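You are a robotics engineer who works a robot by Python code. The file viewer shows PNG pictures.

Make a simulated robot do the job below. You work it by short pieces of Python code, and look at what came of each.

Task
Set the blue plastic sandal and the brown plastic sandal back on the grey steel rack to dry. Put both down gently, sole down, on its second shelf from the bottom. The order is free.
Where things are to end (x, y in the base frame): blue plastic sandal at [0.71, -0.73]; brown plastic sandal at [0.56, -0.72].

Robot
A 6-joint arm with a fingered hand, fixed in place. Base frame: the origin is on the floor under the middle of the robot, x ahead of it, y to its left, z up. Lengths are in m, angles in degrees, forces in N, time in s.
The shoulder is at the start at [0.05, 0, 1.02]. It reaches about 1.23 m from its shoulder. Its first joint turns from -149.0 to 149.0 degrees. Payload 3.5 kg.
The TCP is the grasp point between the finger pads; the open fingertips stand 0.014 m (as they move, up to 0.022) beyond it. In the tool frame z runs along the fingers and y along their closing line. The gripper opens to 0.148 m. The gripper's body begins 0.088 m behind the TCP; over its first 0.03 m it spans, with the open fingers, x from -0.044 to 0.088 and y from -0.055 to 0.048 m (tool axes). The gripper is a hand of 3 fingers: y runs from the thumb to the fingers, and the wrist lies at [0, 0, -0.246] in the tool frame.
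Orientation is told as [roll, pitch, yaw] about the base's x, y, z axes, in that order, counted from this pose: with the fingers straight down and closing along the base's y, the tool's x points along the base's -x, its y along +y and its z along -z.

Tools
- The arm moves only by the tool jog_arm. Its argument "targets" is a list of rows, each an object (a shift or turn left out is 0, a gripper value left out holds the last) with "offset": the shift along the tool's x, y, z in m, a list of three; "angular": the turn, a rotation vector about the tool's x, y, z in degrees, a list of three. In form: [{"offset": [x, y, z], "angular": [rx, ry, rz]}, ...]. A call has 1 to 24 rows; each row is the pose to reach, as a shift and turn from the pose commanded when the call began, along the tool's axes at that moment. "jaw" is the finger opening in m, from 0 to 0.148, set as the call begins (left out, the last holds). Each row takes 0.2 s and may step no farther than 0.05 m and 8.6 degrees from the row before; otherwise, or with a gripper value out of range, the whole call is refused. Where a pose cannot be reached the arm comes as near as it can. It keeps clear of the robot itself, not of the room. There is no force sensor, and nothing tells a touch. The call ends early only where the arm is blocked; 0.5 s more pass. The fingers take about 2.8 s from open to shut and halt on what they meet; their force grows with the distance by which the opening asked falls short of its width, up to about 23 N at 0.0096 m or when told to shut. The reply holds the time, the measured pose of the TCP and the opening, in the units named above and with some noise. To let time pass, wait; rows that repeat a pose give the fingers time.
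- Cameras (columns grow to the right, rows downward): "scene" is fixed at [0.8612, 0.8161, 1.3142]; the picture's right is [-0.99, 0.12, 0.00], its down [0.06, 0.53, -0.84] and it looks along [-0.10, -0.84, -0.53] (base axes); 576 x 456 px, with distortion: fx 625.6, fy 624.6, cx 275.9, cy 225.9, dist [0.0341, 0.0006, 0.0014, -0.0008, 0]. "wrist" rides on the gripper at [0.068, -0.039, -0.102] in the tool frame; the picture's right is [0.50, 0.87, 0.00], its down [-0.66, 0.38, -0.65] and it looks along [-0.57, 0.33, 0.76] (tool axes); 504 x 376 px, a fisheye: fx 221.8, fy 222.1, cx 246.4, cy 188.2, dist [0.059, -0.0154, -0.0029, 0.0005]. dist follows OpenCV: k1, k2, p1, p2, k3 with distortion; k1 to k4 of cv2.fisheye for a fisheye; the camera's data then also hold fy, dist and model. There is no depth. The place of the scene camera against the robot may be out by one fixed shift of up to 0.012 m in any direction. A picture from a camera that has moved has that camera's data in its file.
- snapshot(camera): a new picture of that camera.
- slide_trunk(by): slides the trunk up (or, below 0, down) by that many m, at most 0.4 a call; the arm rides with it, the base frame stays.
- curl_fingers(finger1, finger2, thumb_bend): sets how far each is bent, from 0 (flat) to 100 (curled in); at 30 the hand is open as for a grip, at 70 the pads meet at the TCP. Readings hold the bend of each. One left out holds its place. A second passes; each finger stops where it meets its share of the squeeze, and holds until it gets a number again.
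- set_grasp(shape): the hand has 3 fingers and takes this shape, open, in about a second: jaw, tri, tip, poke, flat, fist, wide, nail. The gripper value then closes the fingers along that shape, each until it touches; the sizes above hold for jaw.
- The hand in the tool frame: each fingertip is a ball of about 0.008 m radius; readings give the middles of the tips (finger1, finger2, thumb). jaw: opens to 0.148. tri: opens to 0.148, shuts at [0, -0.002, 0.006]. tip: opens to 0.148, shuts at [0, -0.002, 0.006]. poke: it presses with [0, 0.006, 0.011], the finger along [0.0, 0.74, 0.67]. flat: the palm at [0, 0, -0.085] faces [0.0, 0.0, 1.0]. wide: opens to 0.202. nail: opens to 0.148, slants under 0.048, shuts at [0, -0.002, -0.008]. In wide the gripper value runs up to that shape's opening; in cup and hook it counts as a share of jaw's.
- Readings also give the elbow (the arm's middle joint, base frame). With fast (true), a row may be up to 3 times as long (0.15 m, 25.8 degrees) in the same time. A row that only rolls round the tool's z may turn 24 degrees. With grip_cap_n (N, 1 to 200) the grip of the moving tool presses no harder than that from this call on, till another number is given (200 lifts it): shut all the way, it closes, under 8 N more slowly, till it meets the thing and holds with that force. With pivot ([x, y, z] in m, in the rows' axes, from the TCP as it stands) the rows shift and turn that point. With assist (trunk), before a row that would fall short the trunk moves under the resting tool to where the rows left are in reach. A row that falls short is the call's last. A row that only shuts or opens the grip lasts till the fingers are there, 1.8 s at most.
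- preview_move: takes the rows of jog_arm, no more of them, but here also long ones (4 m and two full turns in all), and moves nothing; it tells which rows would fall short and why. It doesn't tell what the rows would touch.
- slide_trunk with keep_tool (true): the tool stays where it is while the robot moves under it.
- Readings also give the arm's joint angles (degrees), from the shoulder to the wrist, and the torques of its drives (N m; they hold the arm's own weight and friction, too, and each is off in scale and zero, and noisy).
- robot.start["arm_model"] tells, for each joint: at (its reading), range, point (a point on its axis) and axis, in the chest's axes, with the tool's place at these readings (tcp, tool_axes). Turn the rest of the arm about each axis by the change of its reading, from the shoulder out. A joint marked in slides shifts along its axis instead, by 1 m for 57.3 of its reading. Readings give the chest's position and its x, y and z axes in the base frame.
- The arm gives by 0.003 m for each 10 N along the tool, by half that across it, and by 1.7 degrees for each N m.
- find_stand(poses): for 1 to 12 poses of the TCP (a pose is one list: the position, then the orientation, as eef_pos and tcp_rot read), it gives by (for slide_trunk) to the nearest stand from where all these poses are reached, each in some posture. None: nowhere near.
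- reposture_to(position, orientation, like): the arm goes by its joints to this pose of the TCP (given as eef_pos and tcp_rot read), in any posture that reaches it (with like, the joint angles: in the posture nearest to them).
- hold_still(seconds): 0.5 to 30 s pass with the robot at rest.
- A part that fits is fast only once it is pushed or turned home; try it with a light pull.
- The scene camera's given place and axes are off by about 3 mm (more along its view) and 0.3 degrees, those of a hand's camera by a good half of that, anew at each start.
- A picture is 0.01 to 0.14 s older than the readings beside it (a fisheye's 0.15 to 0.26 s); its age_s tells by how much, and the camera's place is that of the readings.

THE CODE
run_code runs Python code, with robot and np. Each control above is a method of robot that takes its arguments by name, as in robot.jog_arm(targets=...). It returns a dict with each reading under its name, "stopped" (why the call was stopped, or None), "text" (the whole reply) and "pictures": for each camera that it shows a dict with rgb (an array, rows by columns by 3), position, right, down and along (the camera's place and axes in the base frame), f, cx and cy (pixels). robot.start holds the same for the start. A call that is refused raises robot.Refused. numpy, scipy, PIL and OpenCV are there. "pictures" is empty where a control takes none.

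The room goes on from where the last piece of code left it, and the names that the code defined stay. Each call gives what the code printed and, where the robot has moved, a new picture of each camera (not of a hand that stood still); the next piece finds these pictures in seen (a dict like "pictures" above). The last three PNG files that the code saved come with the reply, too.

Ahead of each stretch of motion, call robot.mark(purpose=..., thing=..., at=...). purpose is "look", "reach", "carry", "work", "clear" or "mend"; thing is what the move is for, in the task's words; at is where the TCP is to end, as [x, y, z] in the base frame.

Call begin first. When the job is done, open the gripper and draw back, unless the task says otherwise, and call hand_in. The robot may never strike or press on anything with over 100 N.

Request:
begin()

```text
The code runs in /workdir/runs/start0.
t: 0.0
eef_pos: [0.6152, 0.1082, 0.774]
tcp_rot: [0.0, 0.0, 0.0]
gripper_width: 0.1481
shape: jaw
bend: [30.0, 30.0, 30.0]
fingertips: [[0.0711, 0.041, 0.0061], [-0.0709, 0.0412, 0.0057], [0.0008, -0.0819, 0.0061]]
joint angles: [-10.9, 0.0, 4.0, 3.8, 0.0, -90.0, -79.1]
joint torques: [0.05, -0.04, 0.3, 0.33, -0.02, -0.01, -0.01]
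elbow: [0.5172, 0.0926, 1.0189]
trunk travel left (down, up): [-0.535, 0.435]
chest position: [-0.0002, -0.0003, 1.0202]
chest axes: [[1.0, -0.0004, 0.0], [0.0004, 1.0, -0.0001], [0.0, 0.0001, 1.0]]
at 0 s; pictures: scene, wrist
```

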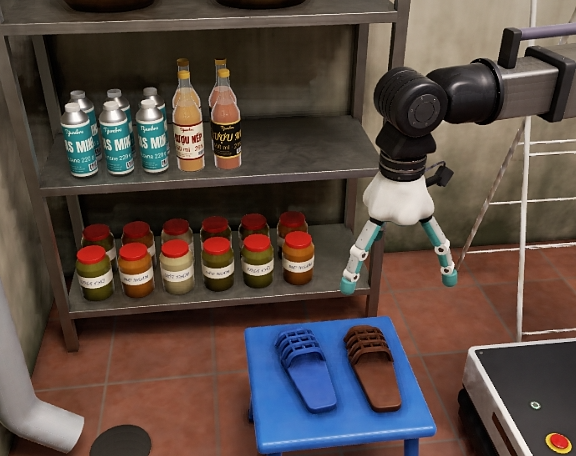

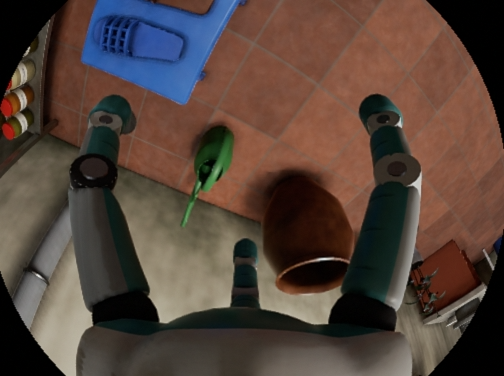

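```python
import cv2, json
from PIL import Image
s=robot.start
for k,v in s.items():
    if k!='pictures': print(k, v)
for n,p in s['pictures'].items():
    print(n,{k:(v if k!='rgb' else v.shape) for k,v in p.items()})
sc=s['pictures']['scene']['rgb']
Image.fromarray(sc).resize((1728,1368),Image.LANCZOS).save('sc.png')
Image.fromarray(sc[300:456,230:460]).resize((1380,936),Image.LANCZOS).save('sc2.png')
Image.fromarray(s['pictures']['wrist']['rgb']).resize((1512,1128),Image.LANCZOS).save('wr.png')
```

```text
stopped None
text t: 0.0
eef_pos: [0.6152, 0.1082, 0.774]
tcp_rot: [0.0, 0.0, 0.0]
gripper_width: 0.1481
shape: jaw
bend: [30.0, 30.0, 30.0]
fingertips: [[0.0711, 0.041, 0.0061], [-0.0709, 0.0412, 0.0057], [0.0008, -0.0819, 0.0061]]
joint angles: [-10.9, 0.0, 4.0, 3.8, 0.0, -90.0, -79.1]
joint torques: [0.05, -0.04, 0.3, 0.33, -0.02, -0.01, -0.01]
elbow: [0.5172, 0.0926, 1.0189]
trunk travel left (down, up): [-0.535, 0.435]
chest position: [-0.0002, -0.0003, 1.0202]
chest axes: [[1.0, -0.0004, 0.0], [0.0004, 1.0, -0.0001], [0.0, 0.0001, 1.0]]
t 0.0
eef_pos [0.6152, 0.1082, 0.774]
tcp_rot [0.0, 0.0, 0.0]
gripper_width 0.1481
shape jaw
bend [30.0, 30.0, 30.0]
fingertips [[0.0711, 0.041, 0.0061], [-0.0709, 0.0412, 0.0057], [0.0008, -0.0819, 0.0061]]
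joint angles [-10.9, 0.0, 4.0, 3.8, 0.0, -90.0, -79.1]
joint torques [0.05, -0.04, 0.3, 0.33, -0.02, -0.01, -0.01]
elbow [0.5172, 0.0926, 1.0189]
trunk travel left (down, up) [-0.535, 0.435]
chest position [-0.0002, -0.0003, 1.0202]
chest axes [[1.0, -0.0004, 0.0], [0.0004, 1.0, -0.0001], [0.0, 0.0001, 1.0]]
arm_model {'at': [-10.9, 0.0, 4.05, 3.76, 0.0, -90.0, -79.08], 'range': [[-147.0, 147.0], [0.0, 0.0], [0.0, 16.0], [0.0, 16.0], [-164.0, 164.0], [-115.0, 115.0], [-172.0, 172.0]], 'point': [[0.05, -0.0001, -0.1099], [0.05, -0.0001, 0.0001], [0.4336, 0.0738, 0.0001], [0.5176, 0.09, 0.0001], [0.5176, 0.09, 0.0001], [0.6158, 0.1089, 0.0001], [0.6158, 0.1089, -0.0649]], 'axis': [[0.0, 0.0001, -1.0], [0.0, 0.0, 0.0], [0.982, 0.1891, 0.0], [0.982, 0.1891, 0.0], [0.982, 0.1891, 0.0], [0.1891, -0.982, -0.0001], [0.0001, 0.0001, -1.0]], 'slides': [False, False, True, True, False, False, False], 'tcp': [0.6158, 0.1089, -0.2456], 'tool_axes': [[-1.0, 0.0004, -0.0001], [0.0004, 1.0, 0.0001], [0.0001, 0.0001, -1.0]]}
scene {'position': array([0.8612, 0.8161, 1.3142]), 'right': array([-0.9929,  0.1188,  0.    ]), 'down': array([ 0.0635,  0.5309, -0.845 ]), 'along': array([-0.1004, -0.839 , -0.5347]), 'f': 625.6, 'cx': 275.9, 'cy': 225.9, 'fy': 624.6, 'dist': array([ 0.0341,  0.0006,  0.0014, -0.0008,  0.    ]), 'model': 'radial', 'age_s': 0.117, 'rgb': (456, 576, 3)}
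wrist {'position': array([0.5481, 0.0707, 0.8753]), 'right': array([-4.987e-01,  8.667e-01,  4.000e-04]), 'down': array([0.656 , 0.377 , 0.6538]), 'along': array([ 0.5665,  0.3264, -0.7566]), 'f': 221.8, 'cx': 246.4, 'cy': 188.2, 'fy': 222.1, 'dist': array([ 0.059 , -0.0154, -0.0029,  0.0005]), 'model': 'fisheye', 'age_s': 0.203, 'rgb': (376, 504, 3)}
at 0 s; pictures: sc.png, sc2.png, wr.png
```

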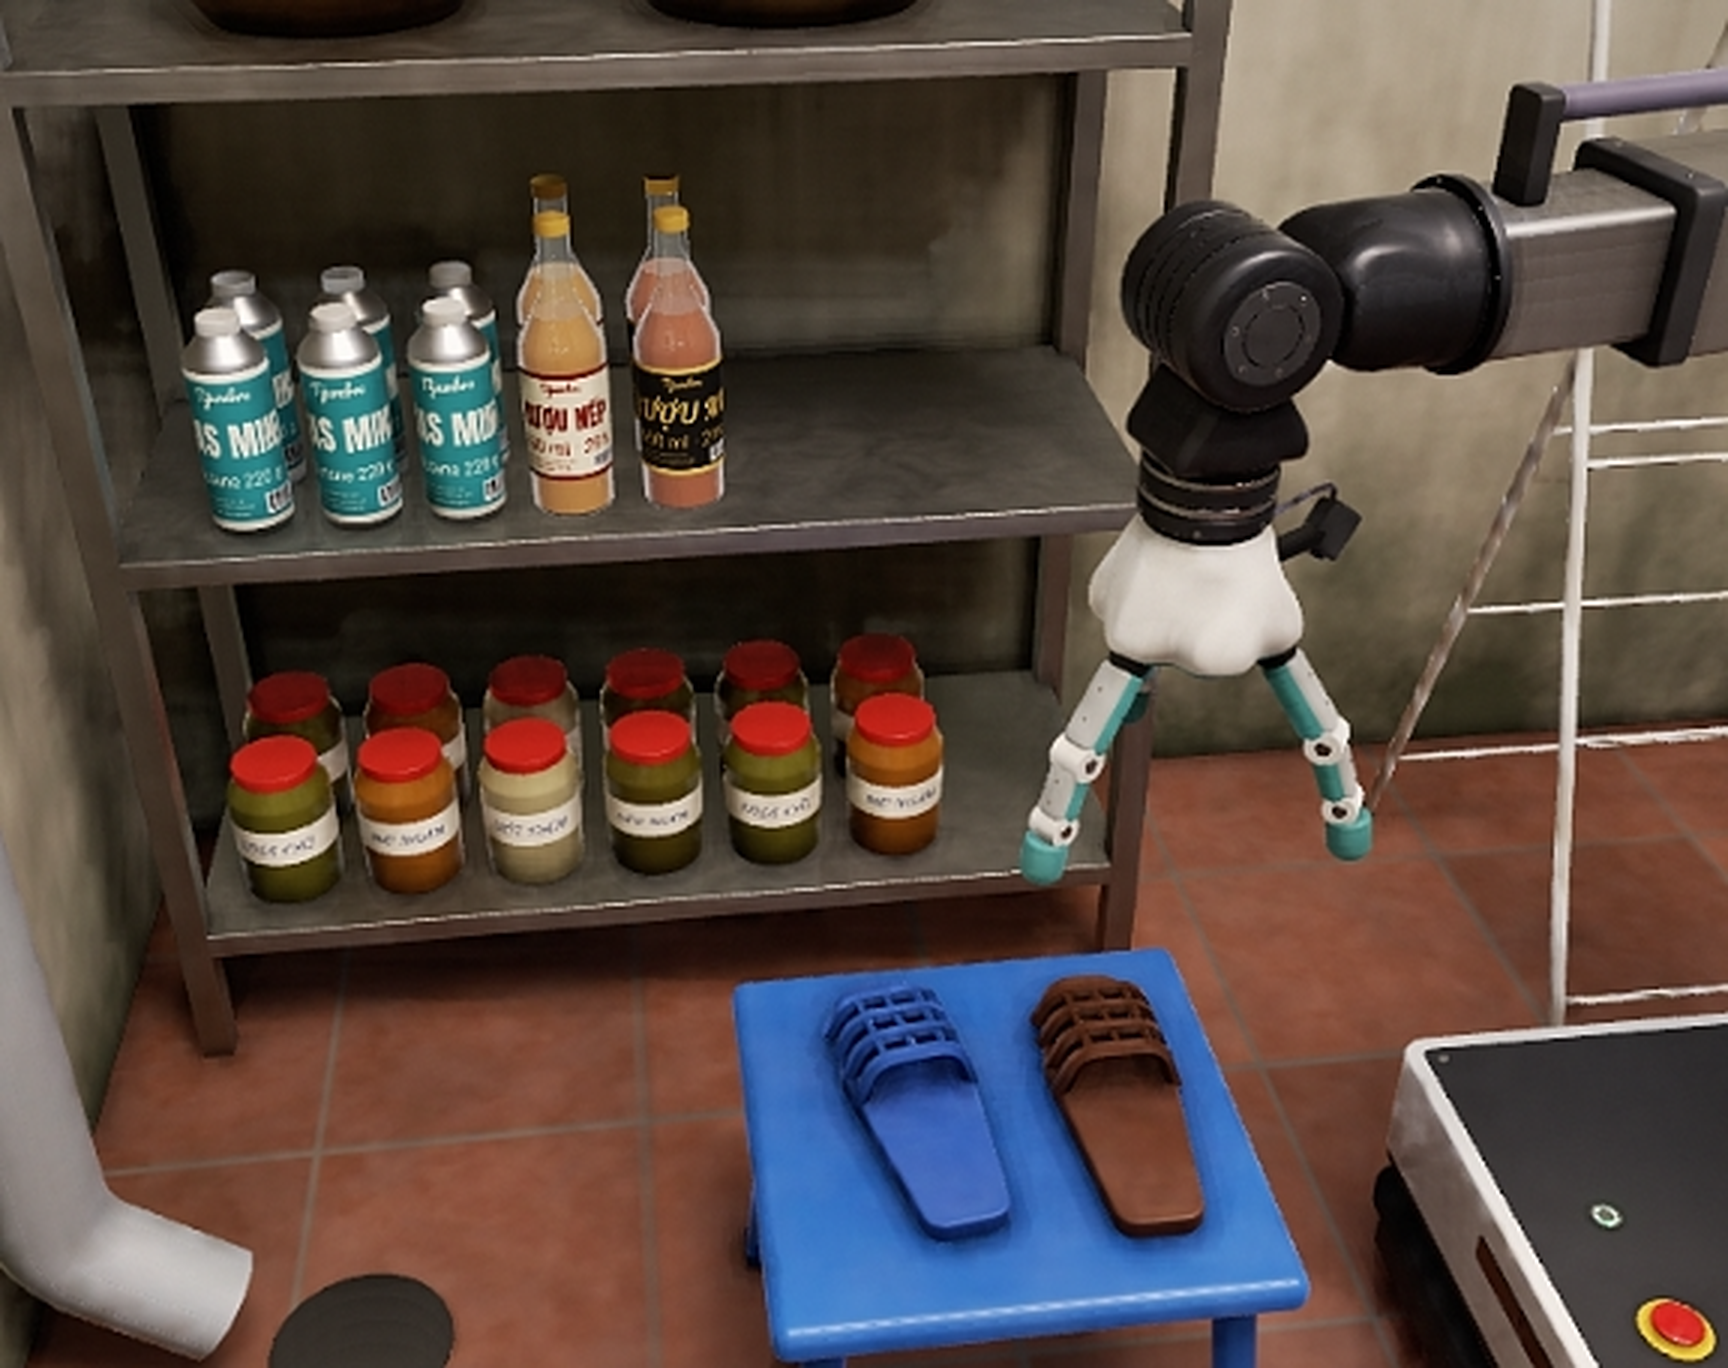

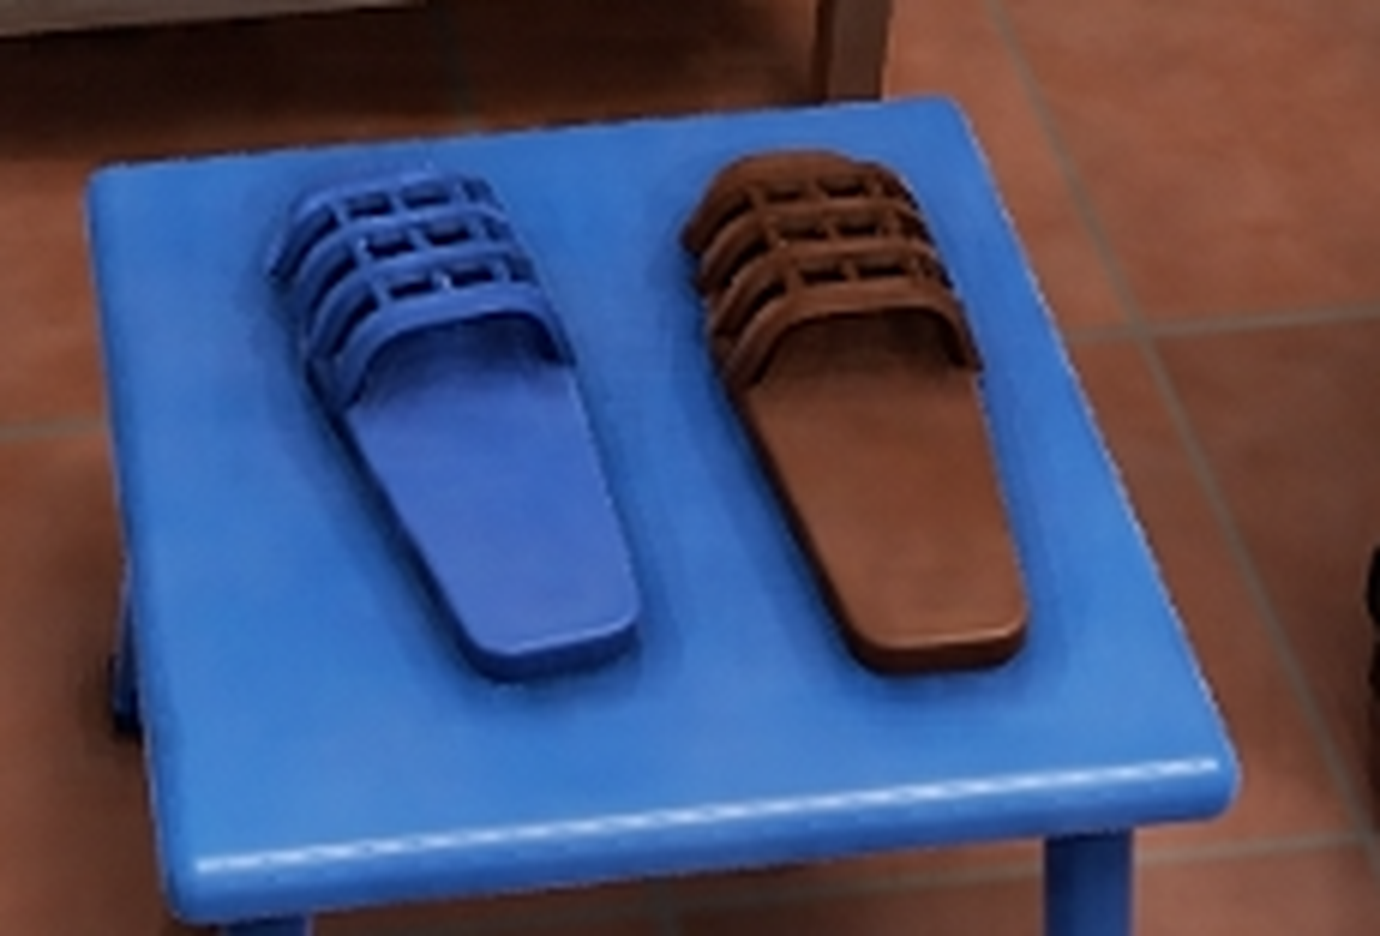

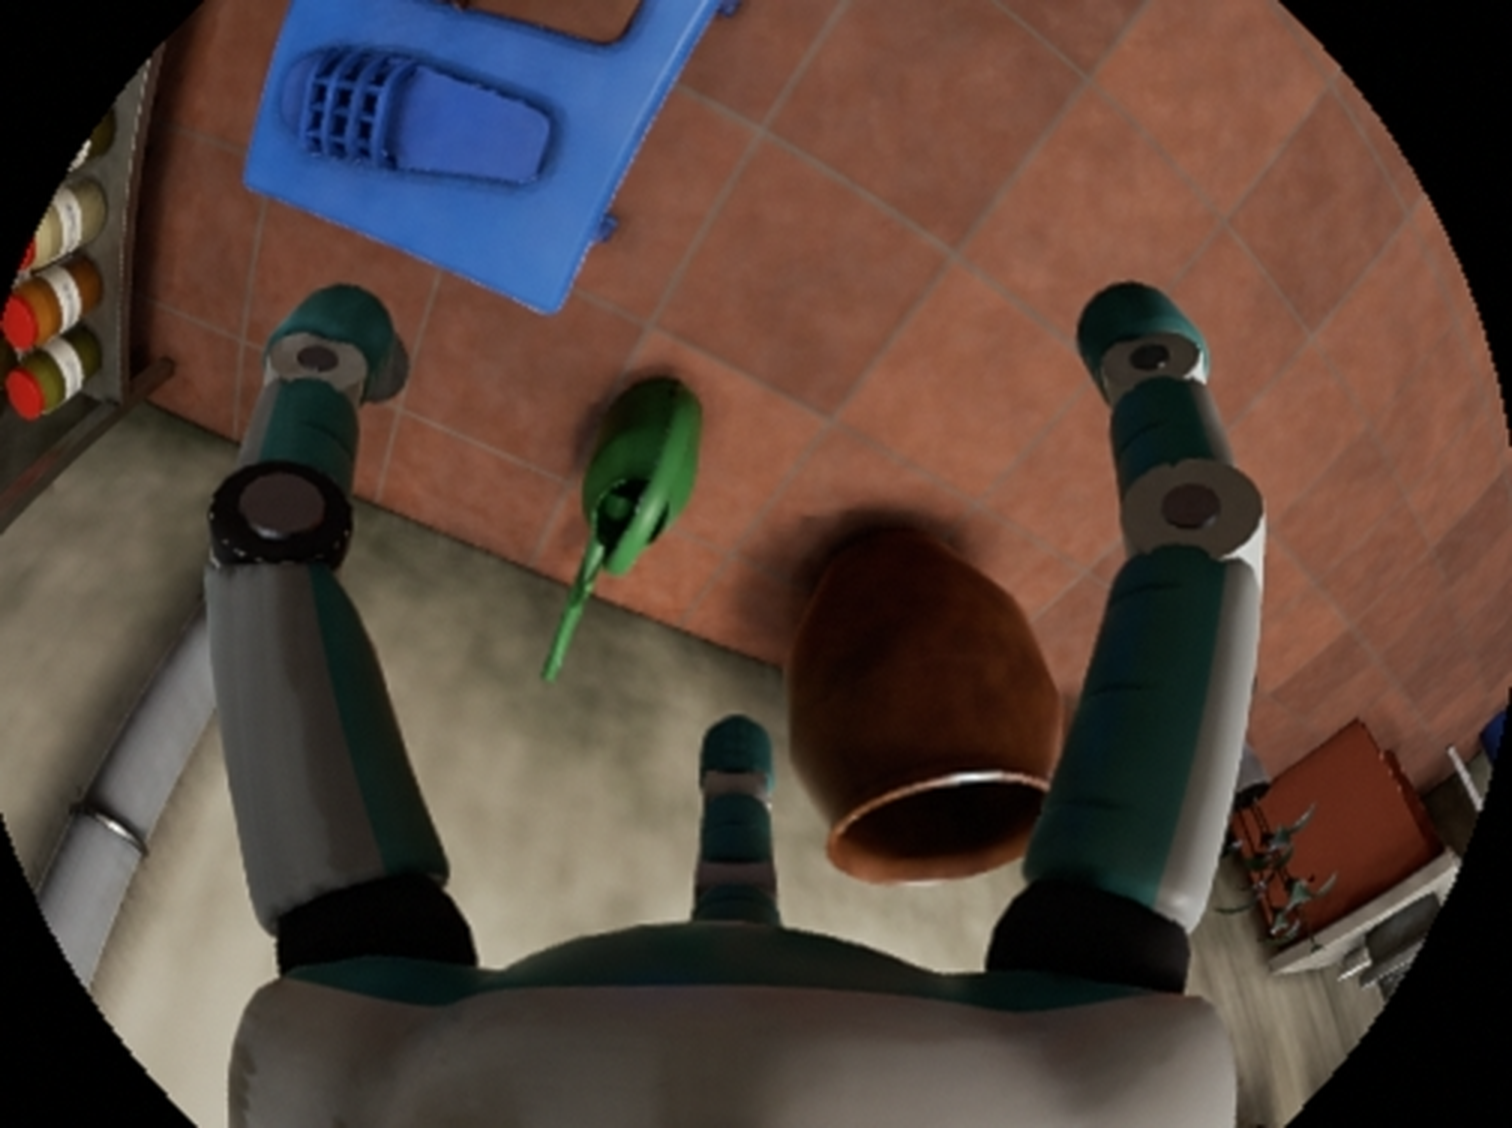

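```python
from scipy.spatial.transform import Rotation as Rot
def K(p): return np.array([[p['f'],0,p['cx']],[0,p['fy'],p['cy']],[0,0,1.]])
def Rc(p): return np.array([p['right'],p['down'],p['along']]).T
def ray(p,u,v):
    pt=np.array([[[u,v]]],float)
    if p['model']=='fisheye':
        x=(u-p['cx'])/p['f']; y=(v-p['cy'])/p['fy']; td=np.hypot(x,y); th=td; k=p['dist']
        for i in range(30):
            th=th-(th*(1+k[0]*th**2+k[1]*th**4+k[2]*th**6+k[3]*th**8)-td)/(1+3*k[0]*th**2+5*k[1]*th**4+7*k[2]*th**6+9*k[3]*th**8)
        d=np.array([np.sin(th)*x/td,np.sin(th)*y/td,np.cos(th)])
    else:
        n=cv2.undistortPoints(pt,K(p),np.array(p['dist']))[0,0]; d=np.array([n[0],n[1],1.])
    d=Rc(p)@d
    return np.array(p['position'],float), d/np.linalg.norm(d)
def proj(p,P):
    P=np.atleast_2d(np.array(P,float)); c=(P-p['position'])@Rc(p)
    if p['model']=='fisheye':
        r=np.hypot(c[:,0],c[:,1]); th=np.arctan2(r,c[:,2]); k=p['dist']
        td=th*(1+k[0]*th**2+k[1]*th**4+k[2]*th**6+k[3]*th**8)
        return np.c_[p['cx']+p['f']*td*c[:,0]/r,p['cy']+p['fy']*td*c[:,1]/r]
    return cv2.projectPoints(c,np.zeros(3),np.zeros(3),K(p),np.array(p['dist']))[0][:,0]
def onz(p,u,v,z):
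    o,d=ray(p,u,v); return o+d*(z-o[2])/d[2]
def ony(p,u,v,y):
    o,d=ray(p,u,v); return o+d*(y-o[1])/d[1]
def tri(rs):
    A=np.zeros((3,3));b=np.zeros(3)
    for o,d in rs:
        M=np.eye(3)-np.outer(d,d);A+=M;b+=M@o
    X=np.linalg.solve(A,b)
    return X,[round(float(np.linalg.norm(np.cross(X-o,d))),4) for o,d in rs]
np.set_printoptions(precision=4,suppress=True)
S0=s['pictures']['scene'];W0=s['pictures']['wrist']
def s3(u,v): return ((u+.5)/3-.5,(v+.5)/3-.5)
def s6(u,v): return (230+(u+.5)/6-.5,300+(v+.5)/6-.5)
print('stool far +x',tri([ray(S0,*s6(92,172)),ray(W0,*s3(246,182))]))
print('stool near +x',tri([ray(S0,*s6(175,880)),ray(W0,*s3(553,312))]))
print('blue heel +x',tri([ray(S0,*s6(480,648)),ray(W0,*s3(535,181))]))
print('blue heel -x',tri([ray(S0,*s6(632,620)),ray(W0,*s3(549,118))]))
print('brown heel +x',tri([ray(S0,*s6(865,643)),ray(W0,*s3(615,40))]))
print('blue strap end +x',tri([ray(S0,*s6(348,405)),ray(W0,*s3(397,168))]))
print('rack leg +x front', onz(S0,*s3(220,1055),0), onz(W0,*s3(172,368),0), tri([ray(S0,*s3(220,1055)),ray(W0,*s3(172,368))]))
# fingertips check
Rt=np.diag([-1,1,-1.])
for f in s['fingertips']:
    P=np.array(s['eef_pos'])+Rt@np.array(f); print(P, (proj(S0,P)+.5)*3-.5,(proj(W0,P)+.5)*3-.5)
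```

```text
stool far +x (array([ 0.7983, -0.3074,  0.3123]), [0.0039, 0.0039])
stool near +x (array([0.7987, 0.022 , 0.3074]), [0.0008, 0.0008])
blue heel +x (array([ 0.6903, -0.0328,  0.3378]), [0.0019, 0.0019])
blue heel -x (array([ 0.6388, -0.0423,  0.3355]), [0.0003, 0.0003])
brown heel +x (array([ 0.5639, -0.0232,  0.3359]), [0.0005, 0.0005])
blue strap end +x (array([ 0.7213, -0.1418,  0.3452]), [0.0002, 0.0002])
rack leg +x front [ 1.2953 -0.6255  0.    ] [ 1.3014 -0.6192  0.    ] (array([ 1.2902, -0.6091,  0.014 ]), [0.0008, 0.0008])
[0.5441 0.1492 0.7679] [[1330.4267  864.8324]] [[1126.0688  326.8372]]
[0.6861 0.1494 0.7683] [[1033.3229  886.4689]] [[737.8912 743.1728]]
[0.6144 0.0263 0.7679] [[1118.5969  729.773 ]] [[346.416  326.1944]]
at 0 s; pictures: none, as the robot has not moved
```

```python
def crop(p,box,sc=6,pts=None,name='c.png',gamma=1.0,grid=10):
    x0,y0,x1,y1=box
    a=p['rgb'][y0:y1,x0:x1]
    if gamma!=1: a=(255*(a/255.)**gamma).astype(np.uint8)
    im=cv2.resize(a,None,fx=sc,fy=sc,interpolation=cv2.INTER_CUBIC).copy()
    f=lambda u,v:(int(round((u-x0+.5)*sc-.5)),int(round((v-y0+.5)*sc-.5)))
    if grid:
        for u in range((x0//grid+1)*grid,x1,grid):
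            cv2.line(im,(f(u,0)[0],0),(f(u,0)[0],8),(255,255,0),1); cv2.putText(im,str(u),(f(u,0)[0]-12,20),0,0.38,(255,255,0),1)
        for v in range((y0//grid+1)*grid,y1,grid):
            cv2.line(im,(0,f(0,v)[1]),(8,f(0,v)[1]),(255,255,0),1); cv2.putText(im,str(v),(10,f(0,v)[1]+4),0,0.38,(255,255,0),1)
    if pts is not None:
        for u,v in proj(p,pts):
            if abs(u)<3000 and abs(v)<3000: cv2.circle(im,f(u,v),2,(255,0,255),-1)
    Image.fromarray(im).save(name)
tips=[np.array(s['eef_pos'])+Rt@np.array(f) for f in s['fingertips']]
crop(S0,(325,190,475,310),9,tips+[[0.6152,0.1082,1.02]],'a.png')
crop(S0,(230,0,430,200),6,None,'b.png',gamma=0.6)
crop(S0,(0,0,200,370),3,None,'c.png',gamma=0.6,grid=20)
```

```text
at 0 s; pictures: a.png, b.png, c.png
```

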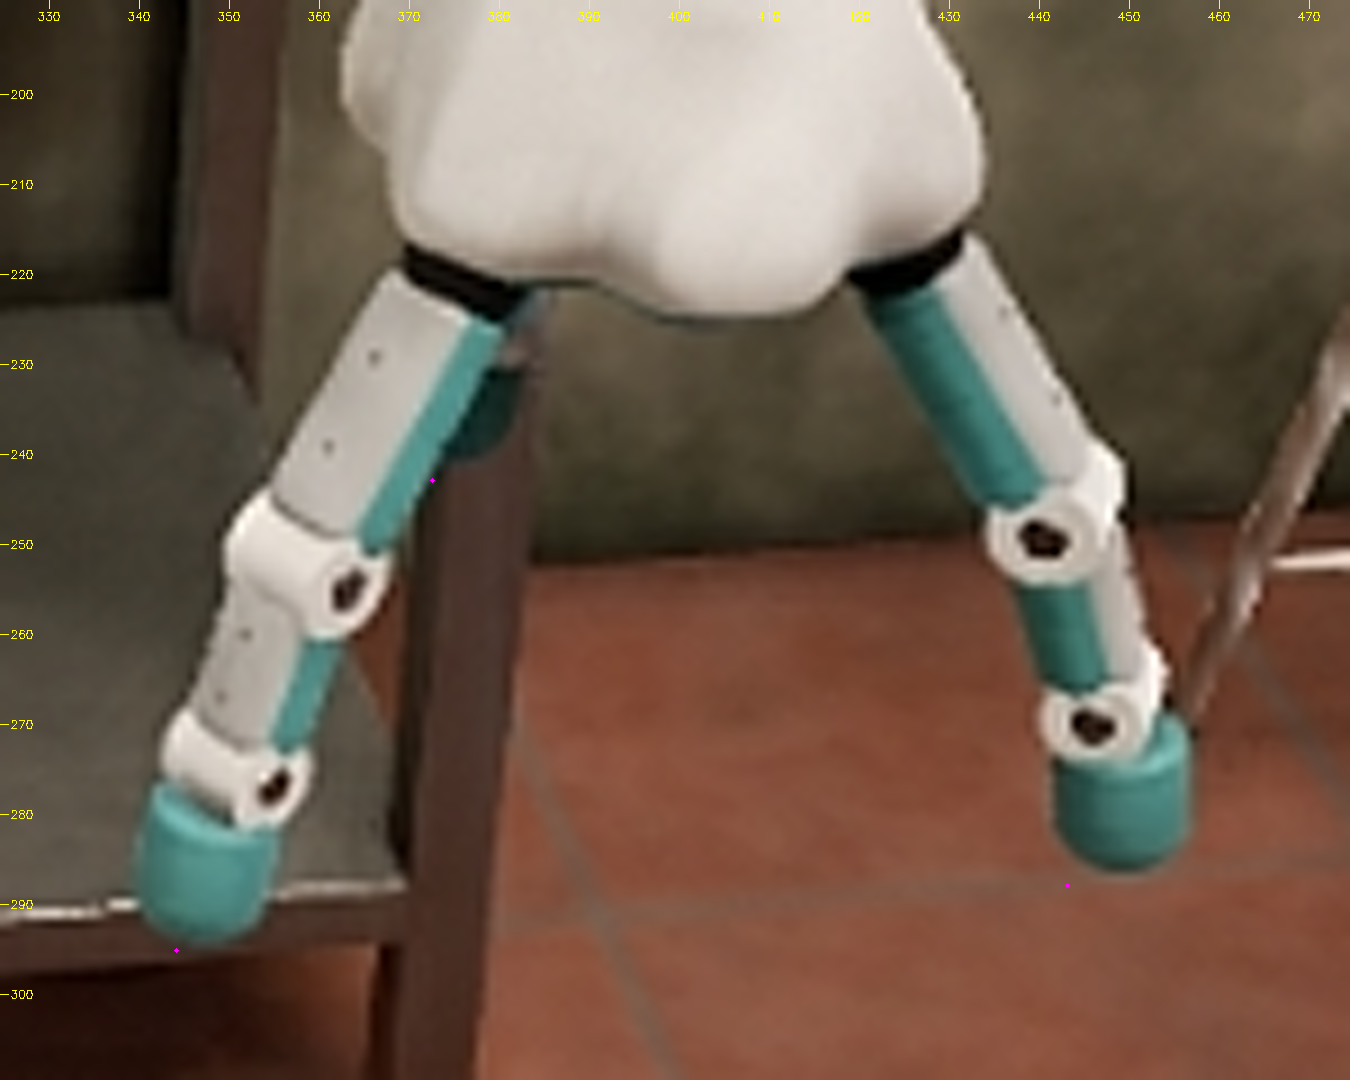

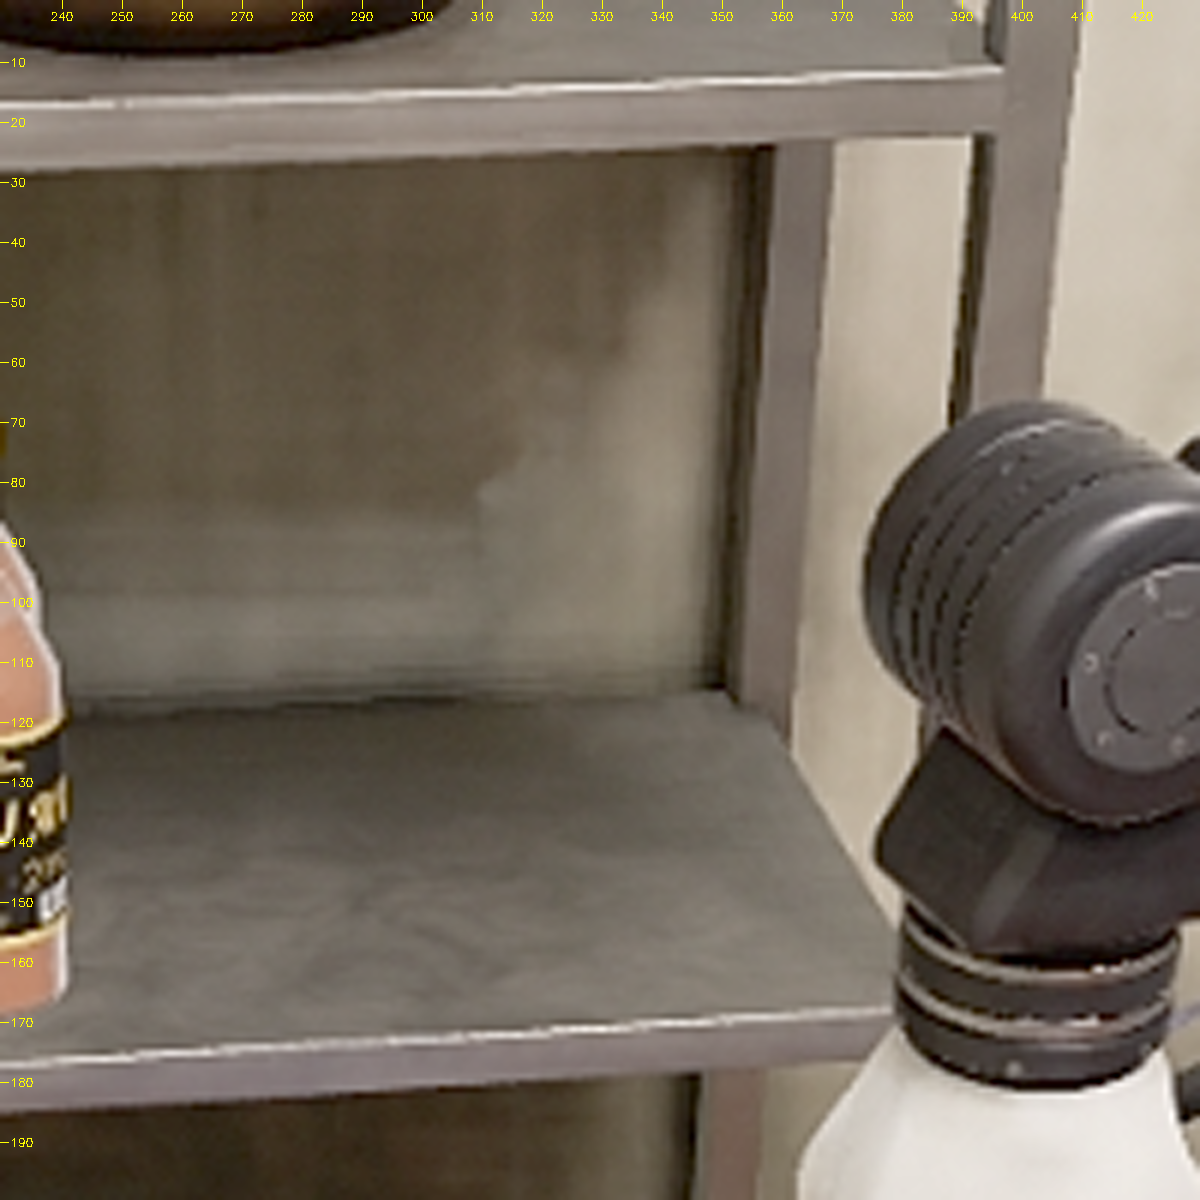

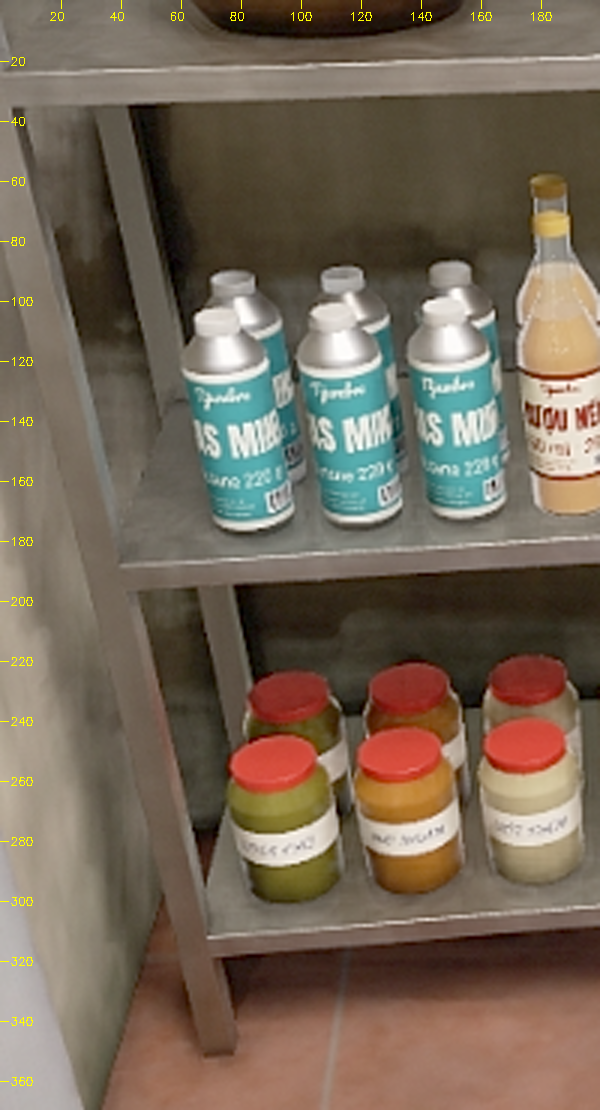

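```python
dS=-0.0055*S0['right']+0.0105*S0['down']
def fixS(p):
    q=dict(p); q['position']=np.array(p['position'])+dS; return q
S=fixS(S0)
print(dS, proj(S,tips))
print('stool far +x',tri([ray(S,*s6(92,172)),ray(W0,*s3(246,182))]))
print('stool near +x',tri([ray(S,*s6(175,880)),ray(W0,*s3(553,312))]))
print('blue heel +x',tri([ray(S,*s6(480,648)),ray(W0,*s3(535,181))]))
print('blue heel -x',tri([ray(S,*s6(632,620)),ray(W0,*s3(549,118))]))
print('brown heel +x',tri([ray(S,*s6(865,643)),ray(W0,*s3(615,40))]))
print('blue strap end +x',tri([ray(S,*s6(348,405)),ray(W0,*s3(397,168))]))
print('rack leg +x front', onz(S,*s3(220,1055),0), onz(W0,*s3(172,368),0), tri([ray(S,*s3(220,1055)),ray(W0,*s3(172,368))]))
for y in (-0.58,-0.60,-0.62):
  print(y)
  for n,uv in dict(s1l=(69,312),s1r=(369,288),s2l=(40,188),s2m=(230,176.5),s2r=(378,168),s3l=(0,23.5),s3r=(396,11.5),s3rb=(396,22),s2rb=(375,177),postR_in=(391,23),postR_in2=(395,23),postR_out=(407,23)).items():
    print('  ',n,ony(S,*uv,y))
crop(W0,(60,0,250,115),7,None,'a.png',gamma=0.8)
crop(W0,(0,0,100,190),6,None,'b.png',gamma=0.6)
```

```text
[ 0.0061  0.0049 -0.0089] [[447.0455 280.503 ]
 [348.066  287.5954]
 [376.047  236.2263]]
stool far +x (array([ 0.805 , -0.3182,  0.2924]), [0.0014, 0.0014])
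stool near +x (array([0.8049, 0.0211, 0.2918]), [0.0001, 0.0001])
blue heel +x (array([ 0.6949, -0.0361,  0.3196]), [0.0017, 0.0017])
blue heel -x (array([ 0.6423, -0.0465,  0.316 ]), [0.0, 0.0])
brown heel +x (array([ 0.5656, -0.0273,  0.3159]), [0.0007, 0.0007])
blue strap end +x (array([ 0.7266, -0.1488,  0.3256]), [0.001, 0.001])
rack leg +x front [ 1.2985 -0.6109  0.    ] [ 1.3014 -0.6192  0.    ] (array([ 1.3011, -0.6181, -0.0029]), [0.0029, 0.0029])
-0.58
   s1l [ 1.2759 -0.58    0.1738]
   s1r [ 0.4267 -0.58    0.1778]
   s2l [ 1.2774 -0.58    0.5655]
   s2m [ 0.816  -0.58    0.5686]
   s2r [ 0.4348 -0.58    0.5694]
   s3l [ 1.2799 -0.58    0.9579]
   s3r [ 0.4291 -0.58    0.9605]
   s3rb [ 0.4266 -0.58    0.9375]
   s2rb [ 0.4404 -0.58    0.5436]
   postR_in [ 0.438  -0.58    0.9356]
   postR_in2 [ 0.4287 -0.58    0.9353]
   postR_out [ 0.4008 -0.58    0.9344]
-0.6
   s1l [ 1.2817 -0.6     0.1577]
   s1r [ 0.4205 -0.6     0.1617]
   s2l [ 1.2833 -0.6     0.555 ]
   s2m [ 0.8153 -0.6     0.558 ]
   s2r [ 0.4286 -0.6     0.5589]
   s3l [ 1.2858 -0.6     0.9529]
   s3r [ 0.4229 -0.6     0.9556]
   s3rb [ 0.4204 -0.6     0.9322]
   s2rb [ 0.4343 -0.6     0.5327]
   postR_in [ 0.4319 -0.6     0.9304]
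   postR_in2 [ 0.4225 -0.6     0.9301]
   postR_out [ 0.3941 -0.6     0.9291]
-0.62
   s1l [ 1.2876 -0.62    0.1415]
   s1r [ 0.4142 -0.62    0.1456]
   s2l [ 1.2891 -0.62    0.5444]
   s2m [ 0.8145 -0.62    0.5475]
   s2r [ 0.4224 -0.62    0.5484]
   s3l [ 1.2917 -0.62    0.948 ]
   s3r [ 0.4166 -0.62    0.9506]
   s3rb [ 0.4141 -0.62    0.927 ]
   s2rb [ 0.4282 -0.62    0.5218]
   postR_in [ 0.4258 -0.62    0.9251]
   postR_in2 [ 0.4162 -0.62    0.9248]
   postR_out [ 0.3875 -0.62    0.9238]
at 0 s; pictures: a.png, b.png
```

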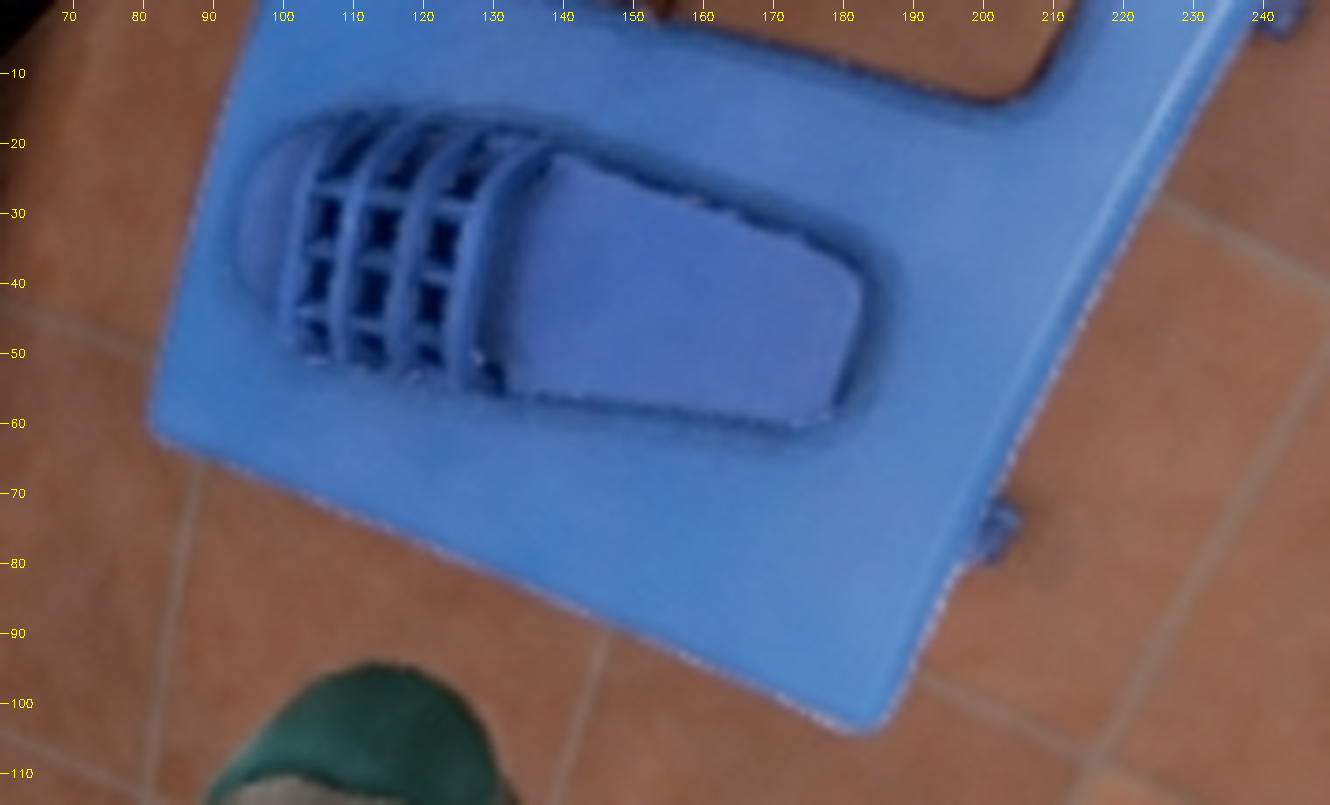

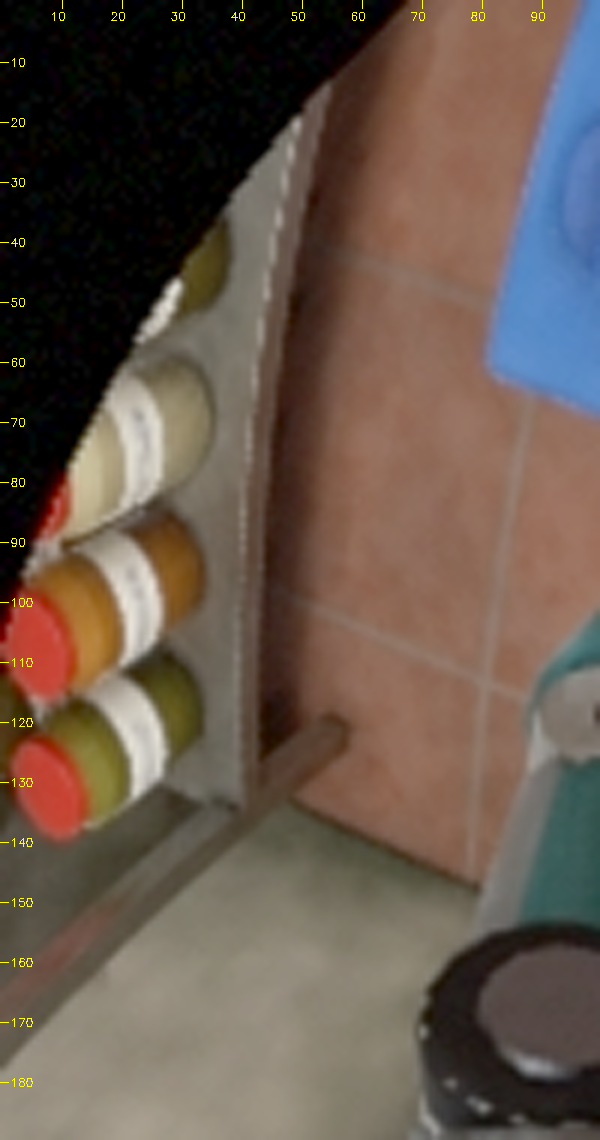

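```python
for n,uv in dict(b_front=(683,506),b_r=(724,492),b_l=(643,494),back_r=(1050,348),back_r2=(1085,375),back_m=(760,357)).items():
    print(n,onz(S,*s3(*uv),0.553))
# arm plane
a=np.radians(10.9); ax=np.array([np.cos(a),np.sin(a),0]); nrm=np.array([-np.sin(a),np.cos(a),0]); Wp=np.array([0.6152,0.1082,1.02])
def onarm(u,v,off=0):
    o,d=ray(S,*s3(u,v)); t=((Wp+off*nrm-o)@nrm)/(d@nrm); X=o+t*d-Wp; return np.array([X@ax,X@nrm,X[2]])
for off in (0,0.03,0.04,0.05): print('cap centre',off,onarm(1274,333,off))
for n,uv in dict(handle_top=(1535,92),handle_front=(1510,110),bar=(1650,88),handle_foot=(1520,195),collar_top=(1440,175),collar_bot=(1450,372),housing_top=(1205,200),housing_front=(1122,290),col2_top=(1620,140),col2_bot=(1660,362)).items(): print(n,onarm(*uv))
def rect(p,z,x0,x1,y0,y1,res=0.0004):
    xs=np.arange(x1,x0,-res); ys=np.arange(y0,y1,res)
    X,Y=np.meshgrid(xs,ys); uv=proj(p,np.c_[X.ravel(),Y.ravel(),np.full(X.size,z)]).astype(np.float32)
    im=cv2.remap(p['rgb'],uv[:,0].reshape(X.shape),uv[:,1].reshape(X.shape),cv2.INTER_CUBIC)
    im=(255*(im/255.)**0.8).astype(np.uint8).copy()
    for x in np.arange(np.ceil(x0/0.02)*0.02,x1,0.02):
        u=int((x1-x)/res); cv2.putText(im,'%.2f'%x,(u-14,12),0,0.38,(255,255,0),1)
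        for y in np.arange(np.ceil(y0/0.02)*0.02,y1,0.02):
            v=int((y-y0)/res); cv2.circle(im,(u,v),1,(255,255,0),-1)
    for y in np.arange(np.ceil(y0/0.02)*0.02,y1,0.02):
        cv2.putText(im,'%.2f'%y,(0,int((y-y0)/res)+4),0,0.38,(255,255,0),1)
    return im
Image.fromarray(np.hstack([rect(S,0.317,0.46,0.80,-0.34,0.02),rect(W0,0.317,0.46,0.80,-0.34,0.02)])).save('a.png')
for t in ([{'offset':[0,0,0.02]},{'offset':[0,0,0.04]},{'offset':[0,0,0.06]},{'offset':[0,0,0.1]}],[{'offset':[-0.08,-0.25,0.3],'angular':[0,0,85]}]):
    try:
        r=robot.preview_move(targets=t); print(r['text'])
    except Exception as e: print(e)
print(robot.find_stand(poses=[[0.7,-0.15,0.32,0,0,-90]])['text'])
print(robot.find_stand(poses=[[0.73,-0.70,0.58,0,0,-90],[0.58,-0.69,0.58,0,0,-90]])['text'])
```

```text
b_front [ 0.8192 -0.6564  0.553 ]
b_r [ 0.7816 -0.6794  0.553 ]
b_l [ 0.8532 -0.684   0.553 ]
back_r [ 0.4213 -0.9711  0.553 ]
back_r2 [ 0.4017 -0.8977  0.553 ]
back_m [ 0.7225 -0.9831  0.553 ]
cap centre 0 [-0.0223  0.     -0.0138]
cap centre 0.03 [-0.0037  0.03   -0.    ]
cap centre 0.04 [0.0025 0.04   0.0046]
cap centre 0.05 [0.0087 0.05   0.0092]
handle_top [-0.1276  0.      0.0768]
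handle_front [-0.1173 -0.      0.0705]
bar [-0.1834 -0.      0.0736]
handle_foot [-0.1306  0.      0.034 ]
collar_top [-0.0897  0.      0.0465]
collar_bot [-0.113   0.     -0.0432]
housing_top [ 0.0171 -0.      0.047 ]
housing_front [0.05   0.     0.0135]
col2_top [-0.1745 -0.      0.0529]
col2_bot [-0.2246  0.     -0.0531]
would fall short: row 1, 2, 3, 4 (row 1: the arm can't take that pose from this posture; short by 0.02 m and 0.0 degrees; the last pose is in reach with the trunk moved by -0.1 m; with assist the robot looks for a place from which the rows are in reach)
fingertips at the last pose, as now bent (base frame): [[0.545, 0.15, 0.668], [0.687, 0.15, 0.668], [0.616, 0.027, 0.668]]
would fall short: row 1 (row 1: the arm can't take that pose from this posture; short by 0.397 m and 84.0 degrees; the last pose is in reach with the trunk moved by -0.3 m; with assist the robot looks for a place from which the rows are in reach)
fingertips at the last pose, as now bent (base frame): [[0.73, -0.067, 0.468], [0.743, -0.208, 0.468], [0.614, -0.148, 0.468]]
by: None
by: None
at 0 s; pictures: scene, wrist, a.png
```

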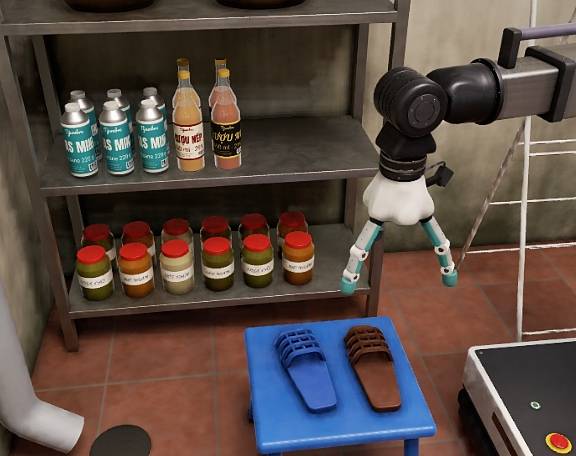

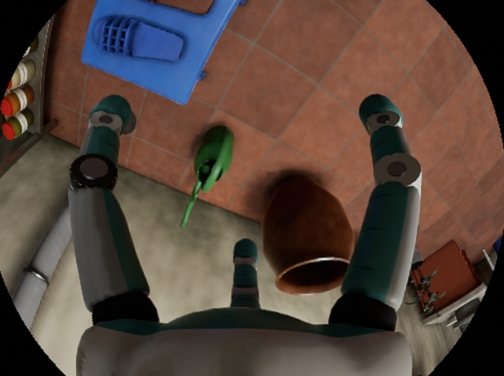

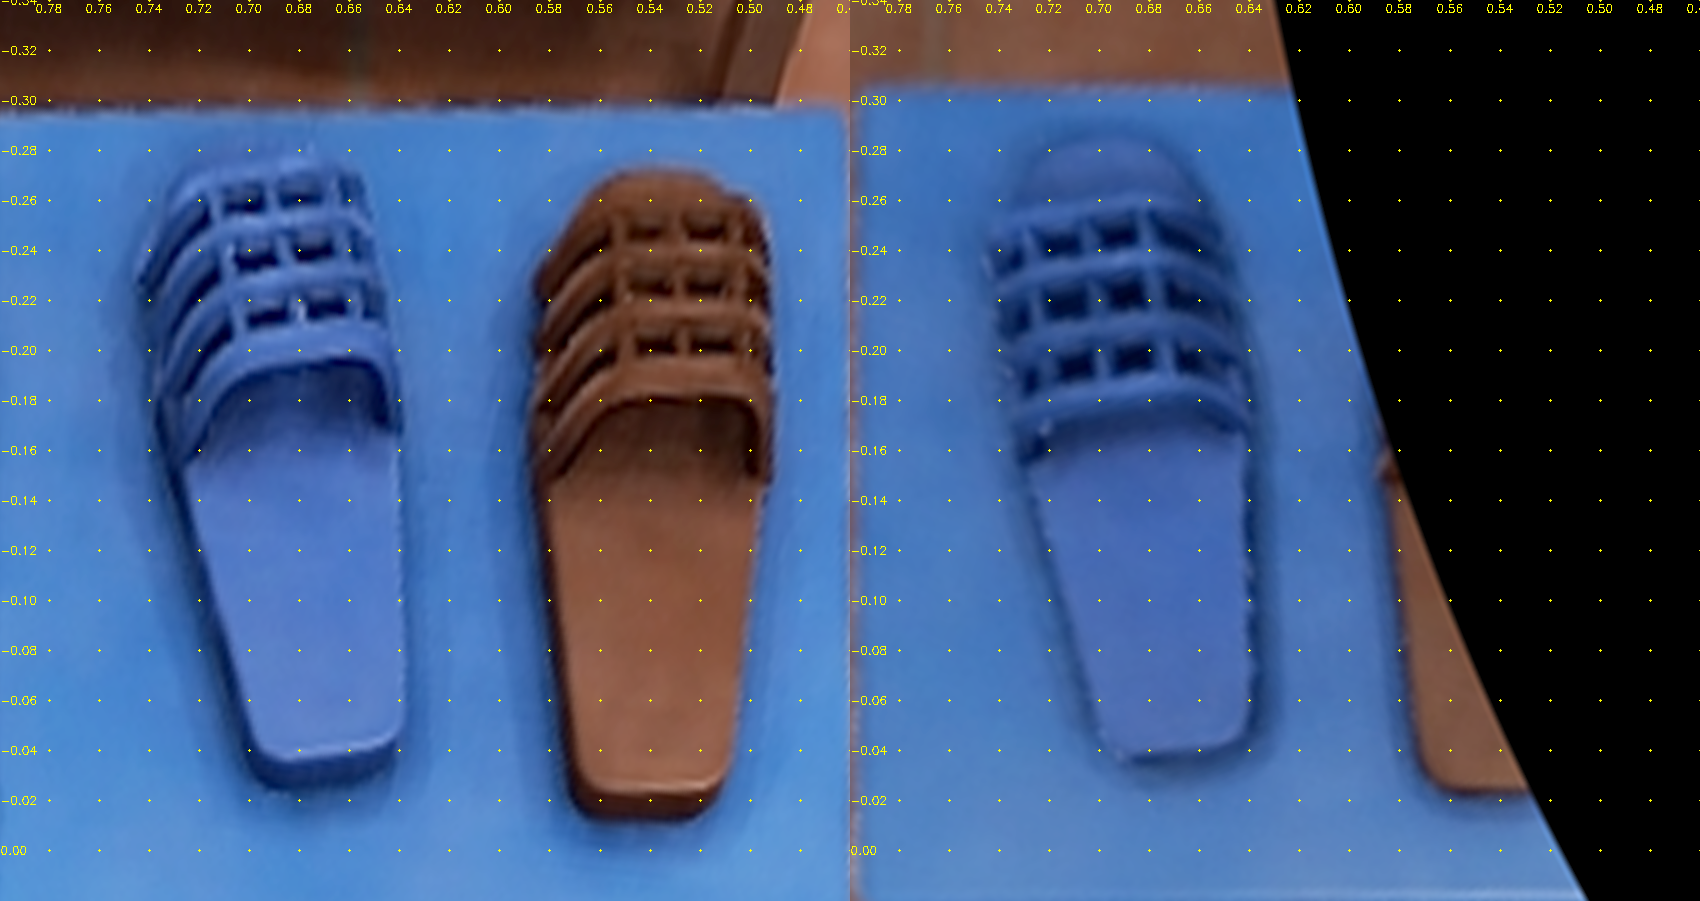

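```python
cmd={'xy':np.array([0.6155,0.1085]),'yaw':0.0}
def Rtool(yaw): return Rot.from_euler('z',yaw,degrees=True).as_matrix()@np.diag([-1,1,-1.])
def rows_for(pts,yaw1,vmax=0.04,wmax=7.5,nmin=2):
    # smooth level path (Bezier through control points) from the commanded pose
    P=[cmd['xy']]+[np.array(p,float) for p in pts]
    def bez(t):
        Q=list(P)
        while len(Q)>1: Q=[(1-t)*Q[i]+t*Q[i+1] for i in range(len(Q)-1)]
        return Q[0]
    ts=np.linspace(0,1,201); C=np.array([bez(t) for t in ts]); L=np.r_[0,np.cumsum(np.linalg.norm(np.diff(C,axis=0),axis=1))]
    dy=yaw1-cmd['yaw']; R=Rtool(cmd['yaw'])
    for n in range(nmin,25):
        k=np.arange(n)+.5; w=np.minimum(1,np.minimum(k,n-k)/2.5); f=np.cumsum(w)/w.sum(); m=(w/w.sum()).max()
        if m*L[-1]<=vmax and m*abs(dy)<=wmax: break
    rows=[]
    for q in f:
        p=np.array([np.interp(q*L[-1],L,C[:,i]) for i in (0,1)]) if L[-1]>1e-9 else C[-1]
        o=R.T@np.r_[p-cmd['xy'],0]
        rows.append({'offset':[float(o[0]),float(o[1]),0.0],'angular':[0,0,float(-dy*q)]})
    return rows
def show(r):
    for k in ('t','stopped','eef_pos','tcp_rot','gripper_width','bend','fingertips','joint angles','joint torques','chest position'): print(k,r.get(k))
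def go(pts,yaw1,vmax=0.04,wmax=7.5,nmin=2,**kw):
    rows=rows_for(pts,yaw1,vmax,wmax,nmin)
    pv=robot.preview_move(targets=rows)['text']
    if 'would fall short' in pv and 'row' in pv.split('\n')[0]:
        print('PREVIEW',pv); return None
    r=robot.jog_arm(targets=rows,**kw); cmd['xy']=np.array(pts[-1],float); cmd['yaw']=yaw1
    return r
def grasp_pose(heel,ang,s_t=0.115,hw_t=0.0425,r=0.0665,dyaw=5):
    # ang: turn of the heel->toe axis from -y toward +x
    a=np.array([np.sin(np.radians(ang)),-np.cos(np.radians(ang))]); n=np.array([-a[1],a[0]])
    yaw=-90+ang+dyaw; ty=Rtool(yaw)[:2,1]
    th=np.array(heel)+s_t*a-(hw_t+0.008)*n
    return th+r*ty,yaw
gB,yB=grasp_pose([0.667,-0.040],7); print(gB,yB)
rows=rows_for([gB],yB); print(len(rows)); print(robot.preview_move(targets=rows)['text'])
robot.mark(purpose='reach',thing='blue plastic sandal',at=[float(gB[0]),float(gB[1]),0.32])
r=go([gB],yB)
if r: show(r); W1=r['pictures']['wrist']; S1=fixS(r['pictures']['scene'])
```

```text
[ 0.6959 -0.1465] -78
13
every row is in reach
fingertips at the last pose, as now bent (base frame): [[0.722, -0.068, 0.768], [0.751, -0.207, 0.768], [0.616, -0.163, 0.768]]
t 3.0
stopped None
eef_pos [0.6975, -0.1456, 0.7741]
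tcp_rot [0.1, 0.1, -77.9]
gripper_width 0.1481
bend [30.0, 30.0, 30.0]
fingertips [[0.0711, 0.041, 0.0061], [-0.0709, 0.0412, 0.0057], [0.0008, -0.0819, 0.0061]]
joint angles [12.7, 0.0, 6.5, 6.3, 0.2, -90.0, -24.8]
joint torques [0.3, -0.04, 0.14, 0.2, -0.08, 0.06, -0.05]
chest position [-0.0002, -0.0003, 1.0202]
Traceback (most recent call last):
  File "code6", line 41, in <module>
    if r: show(r); W1=r['pictures']['wrist']; S1=fixS(r['pictures']['scene'])
                      ~~~~~~~~~~~~~^^^^^^^^^
KeyError: 'wrist'
at 3 s; pictures: scene, wrist
```

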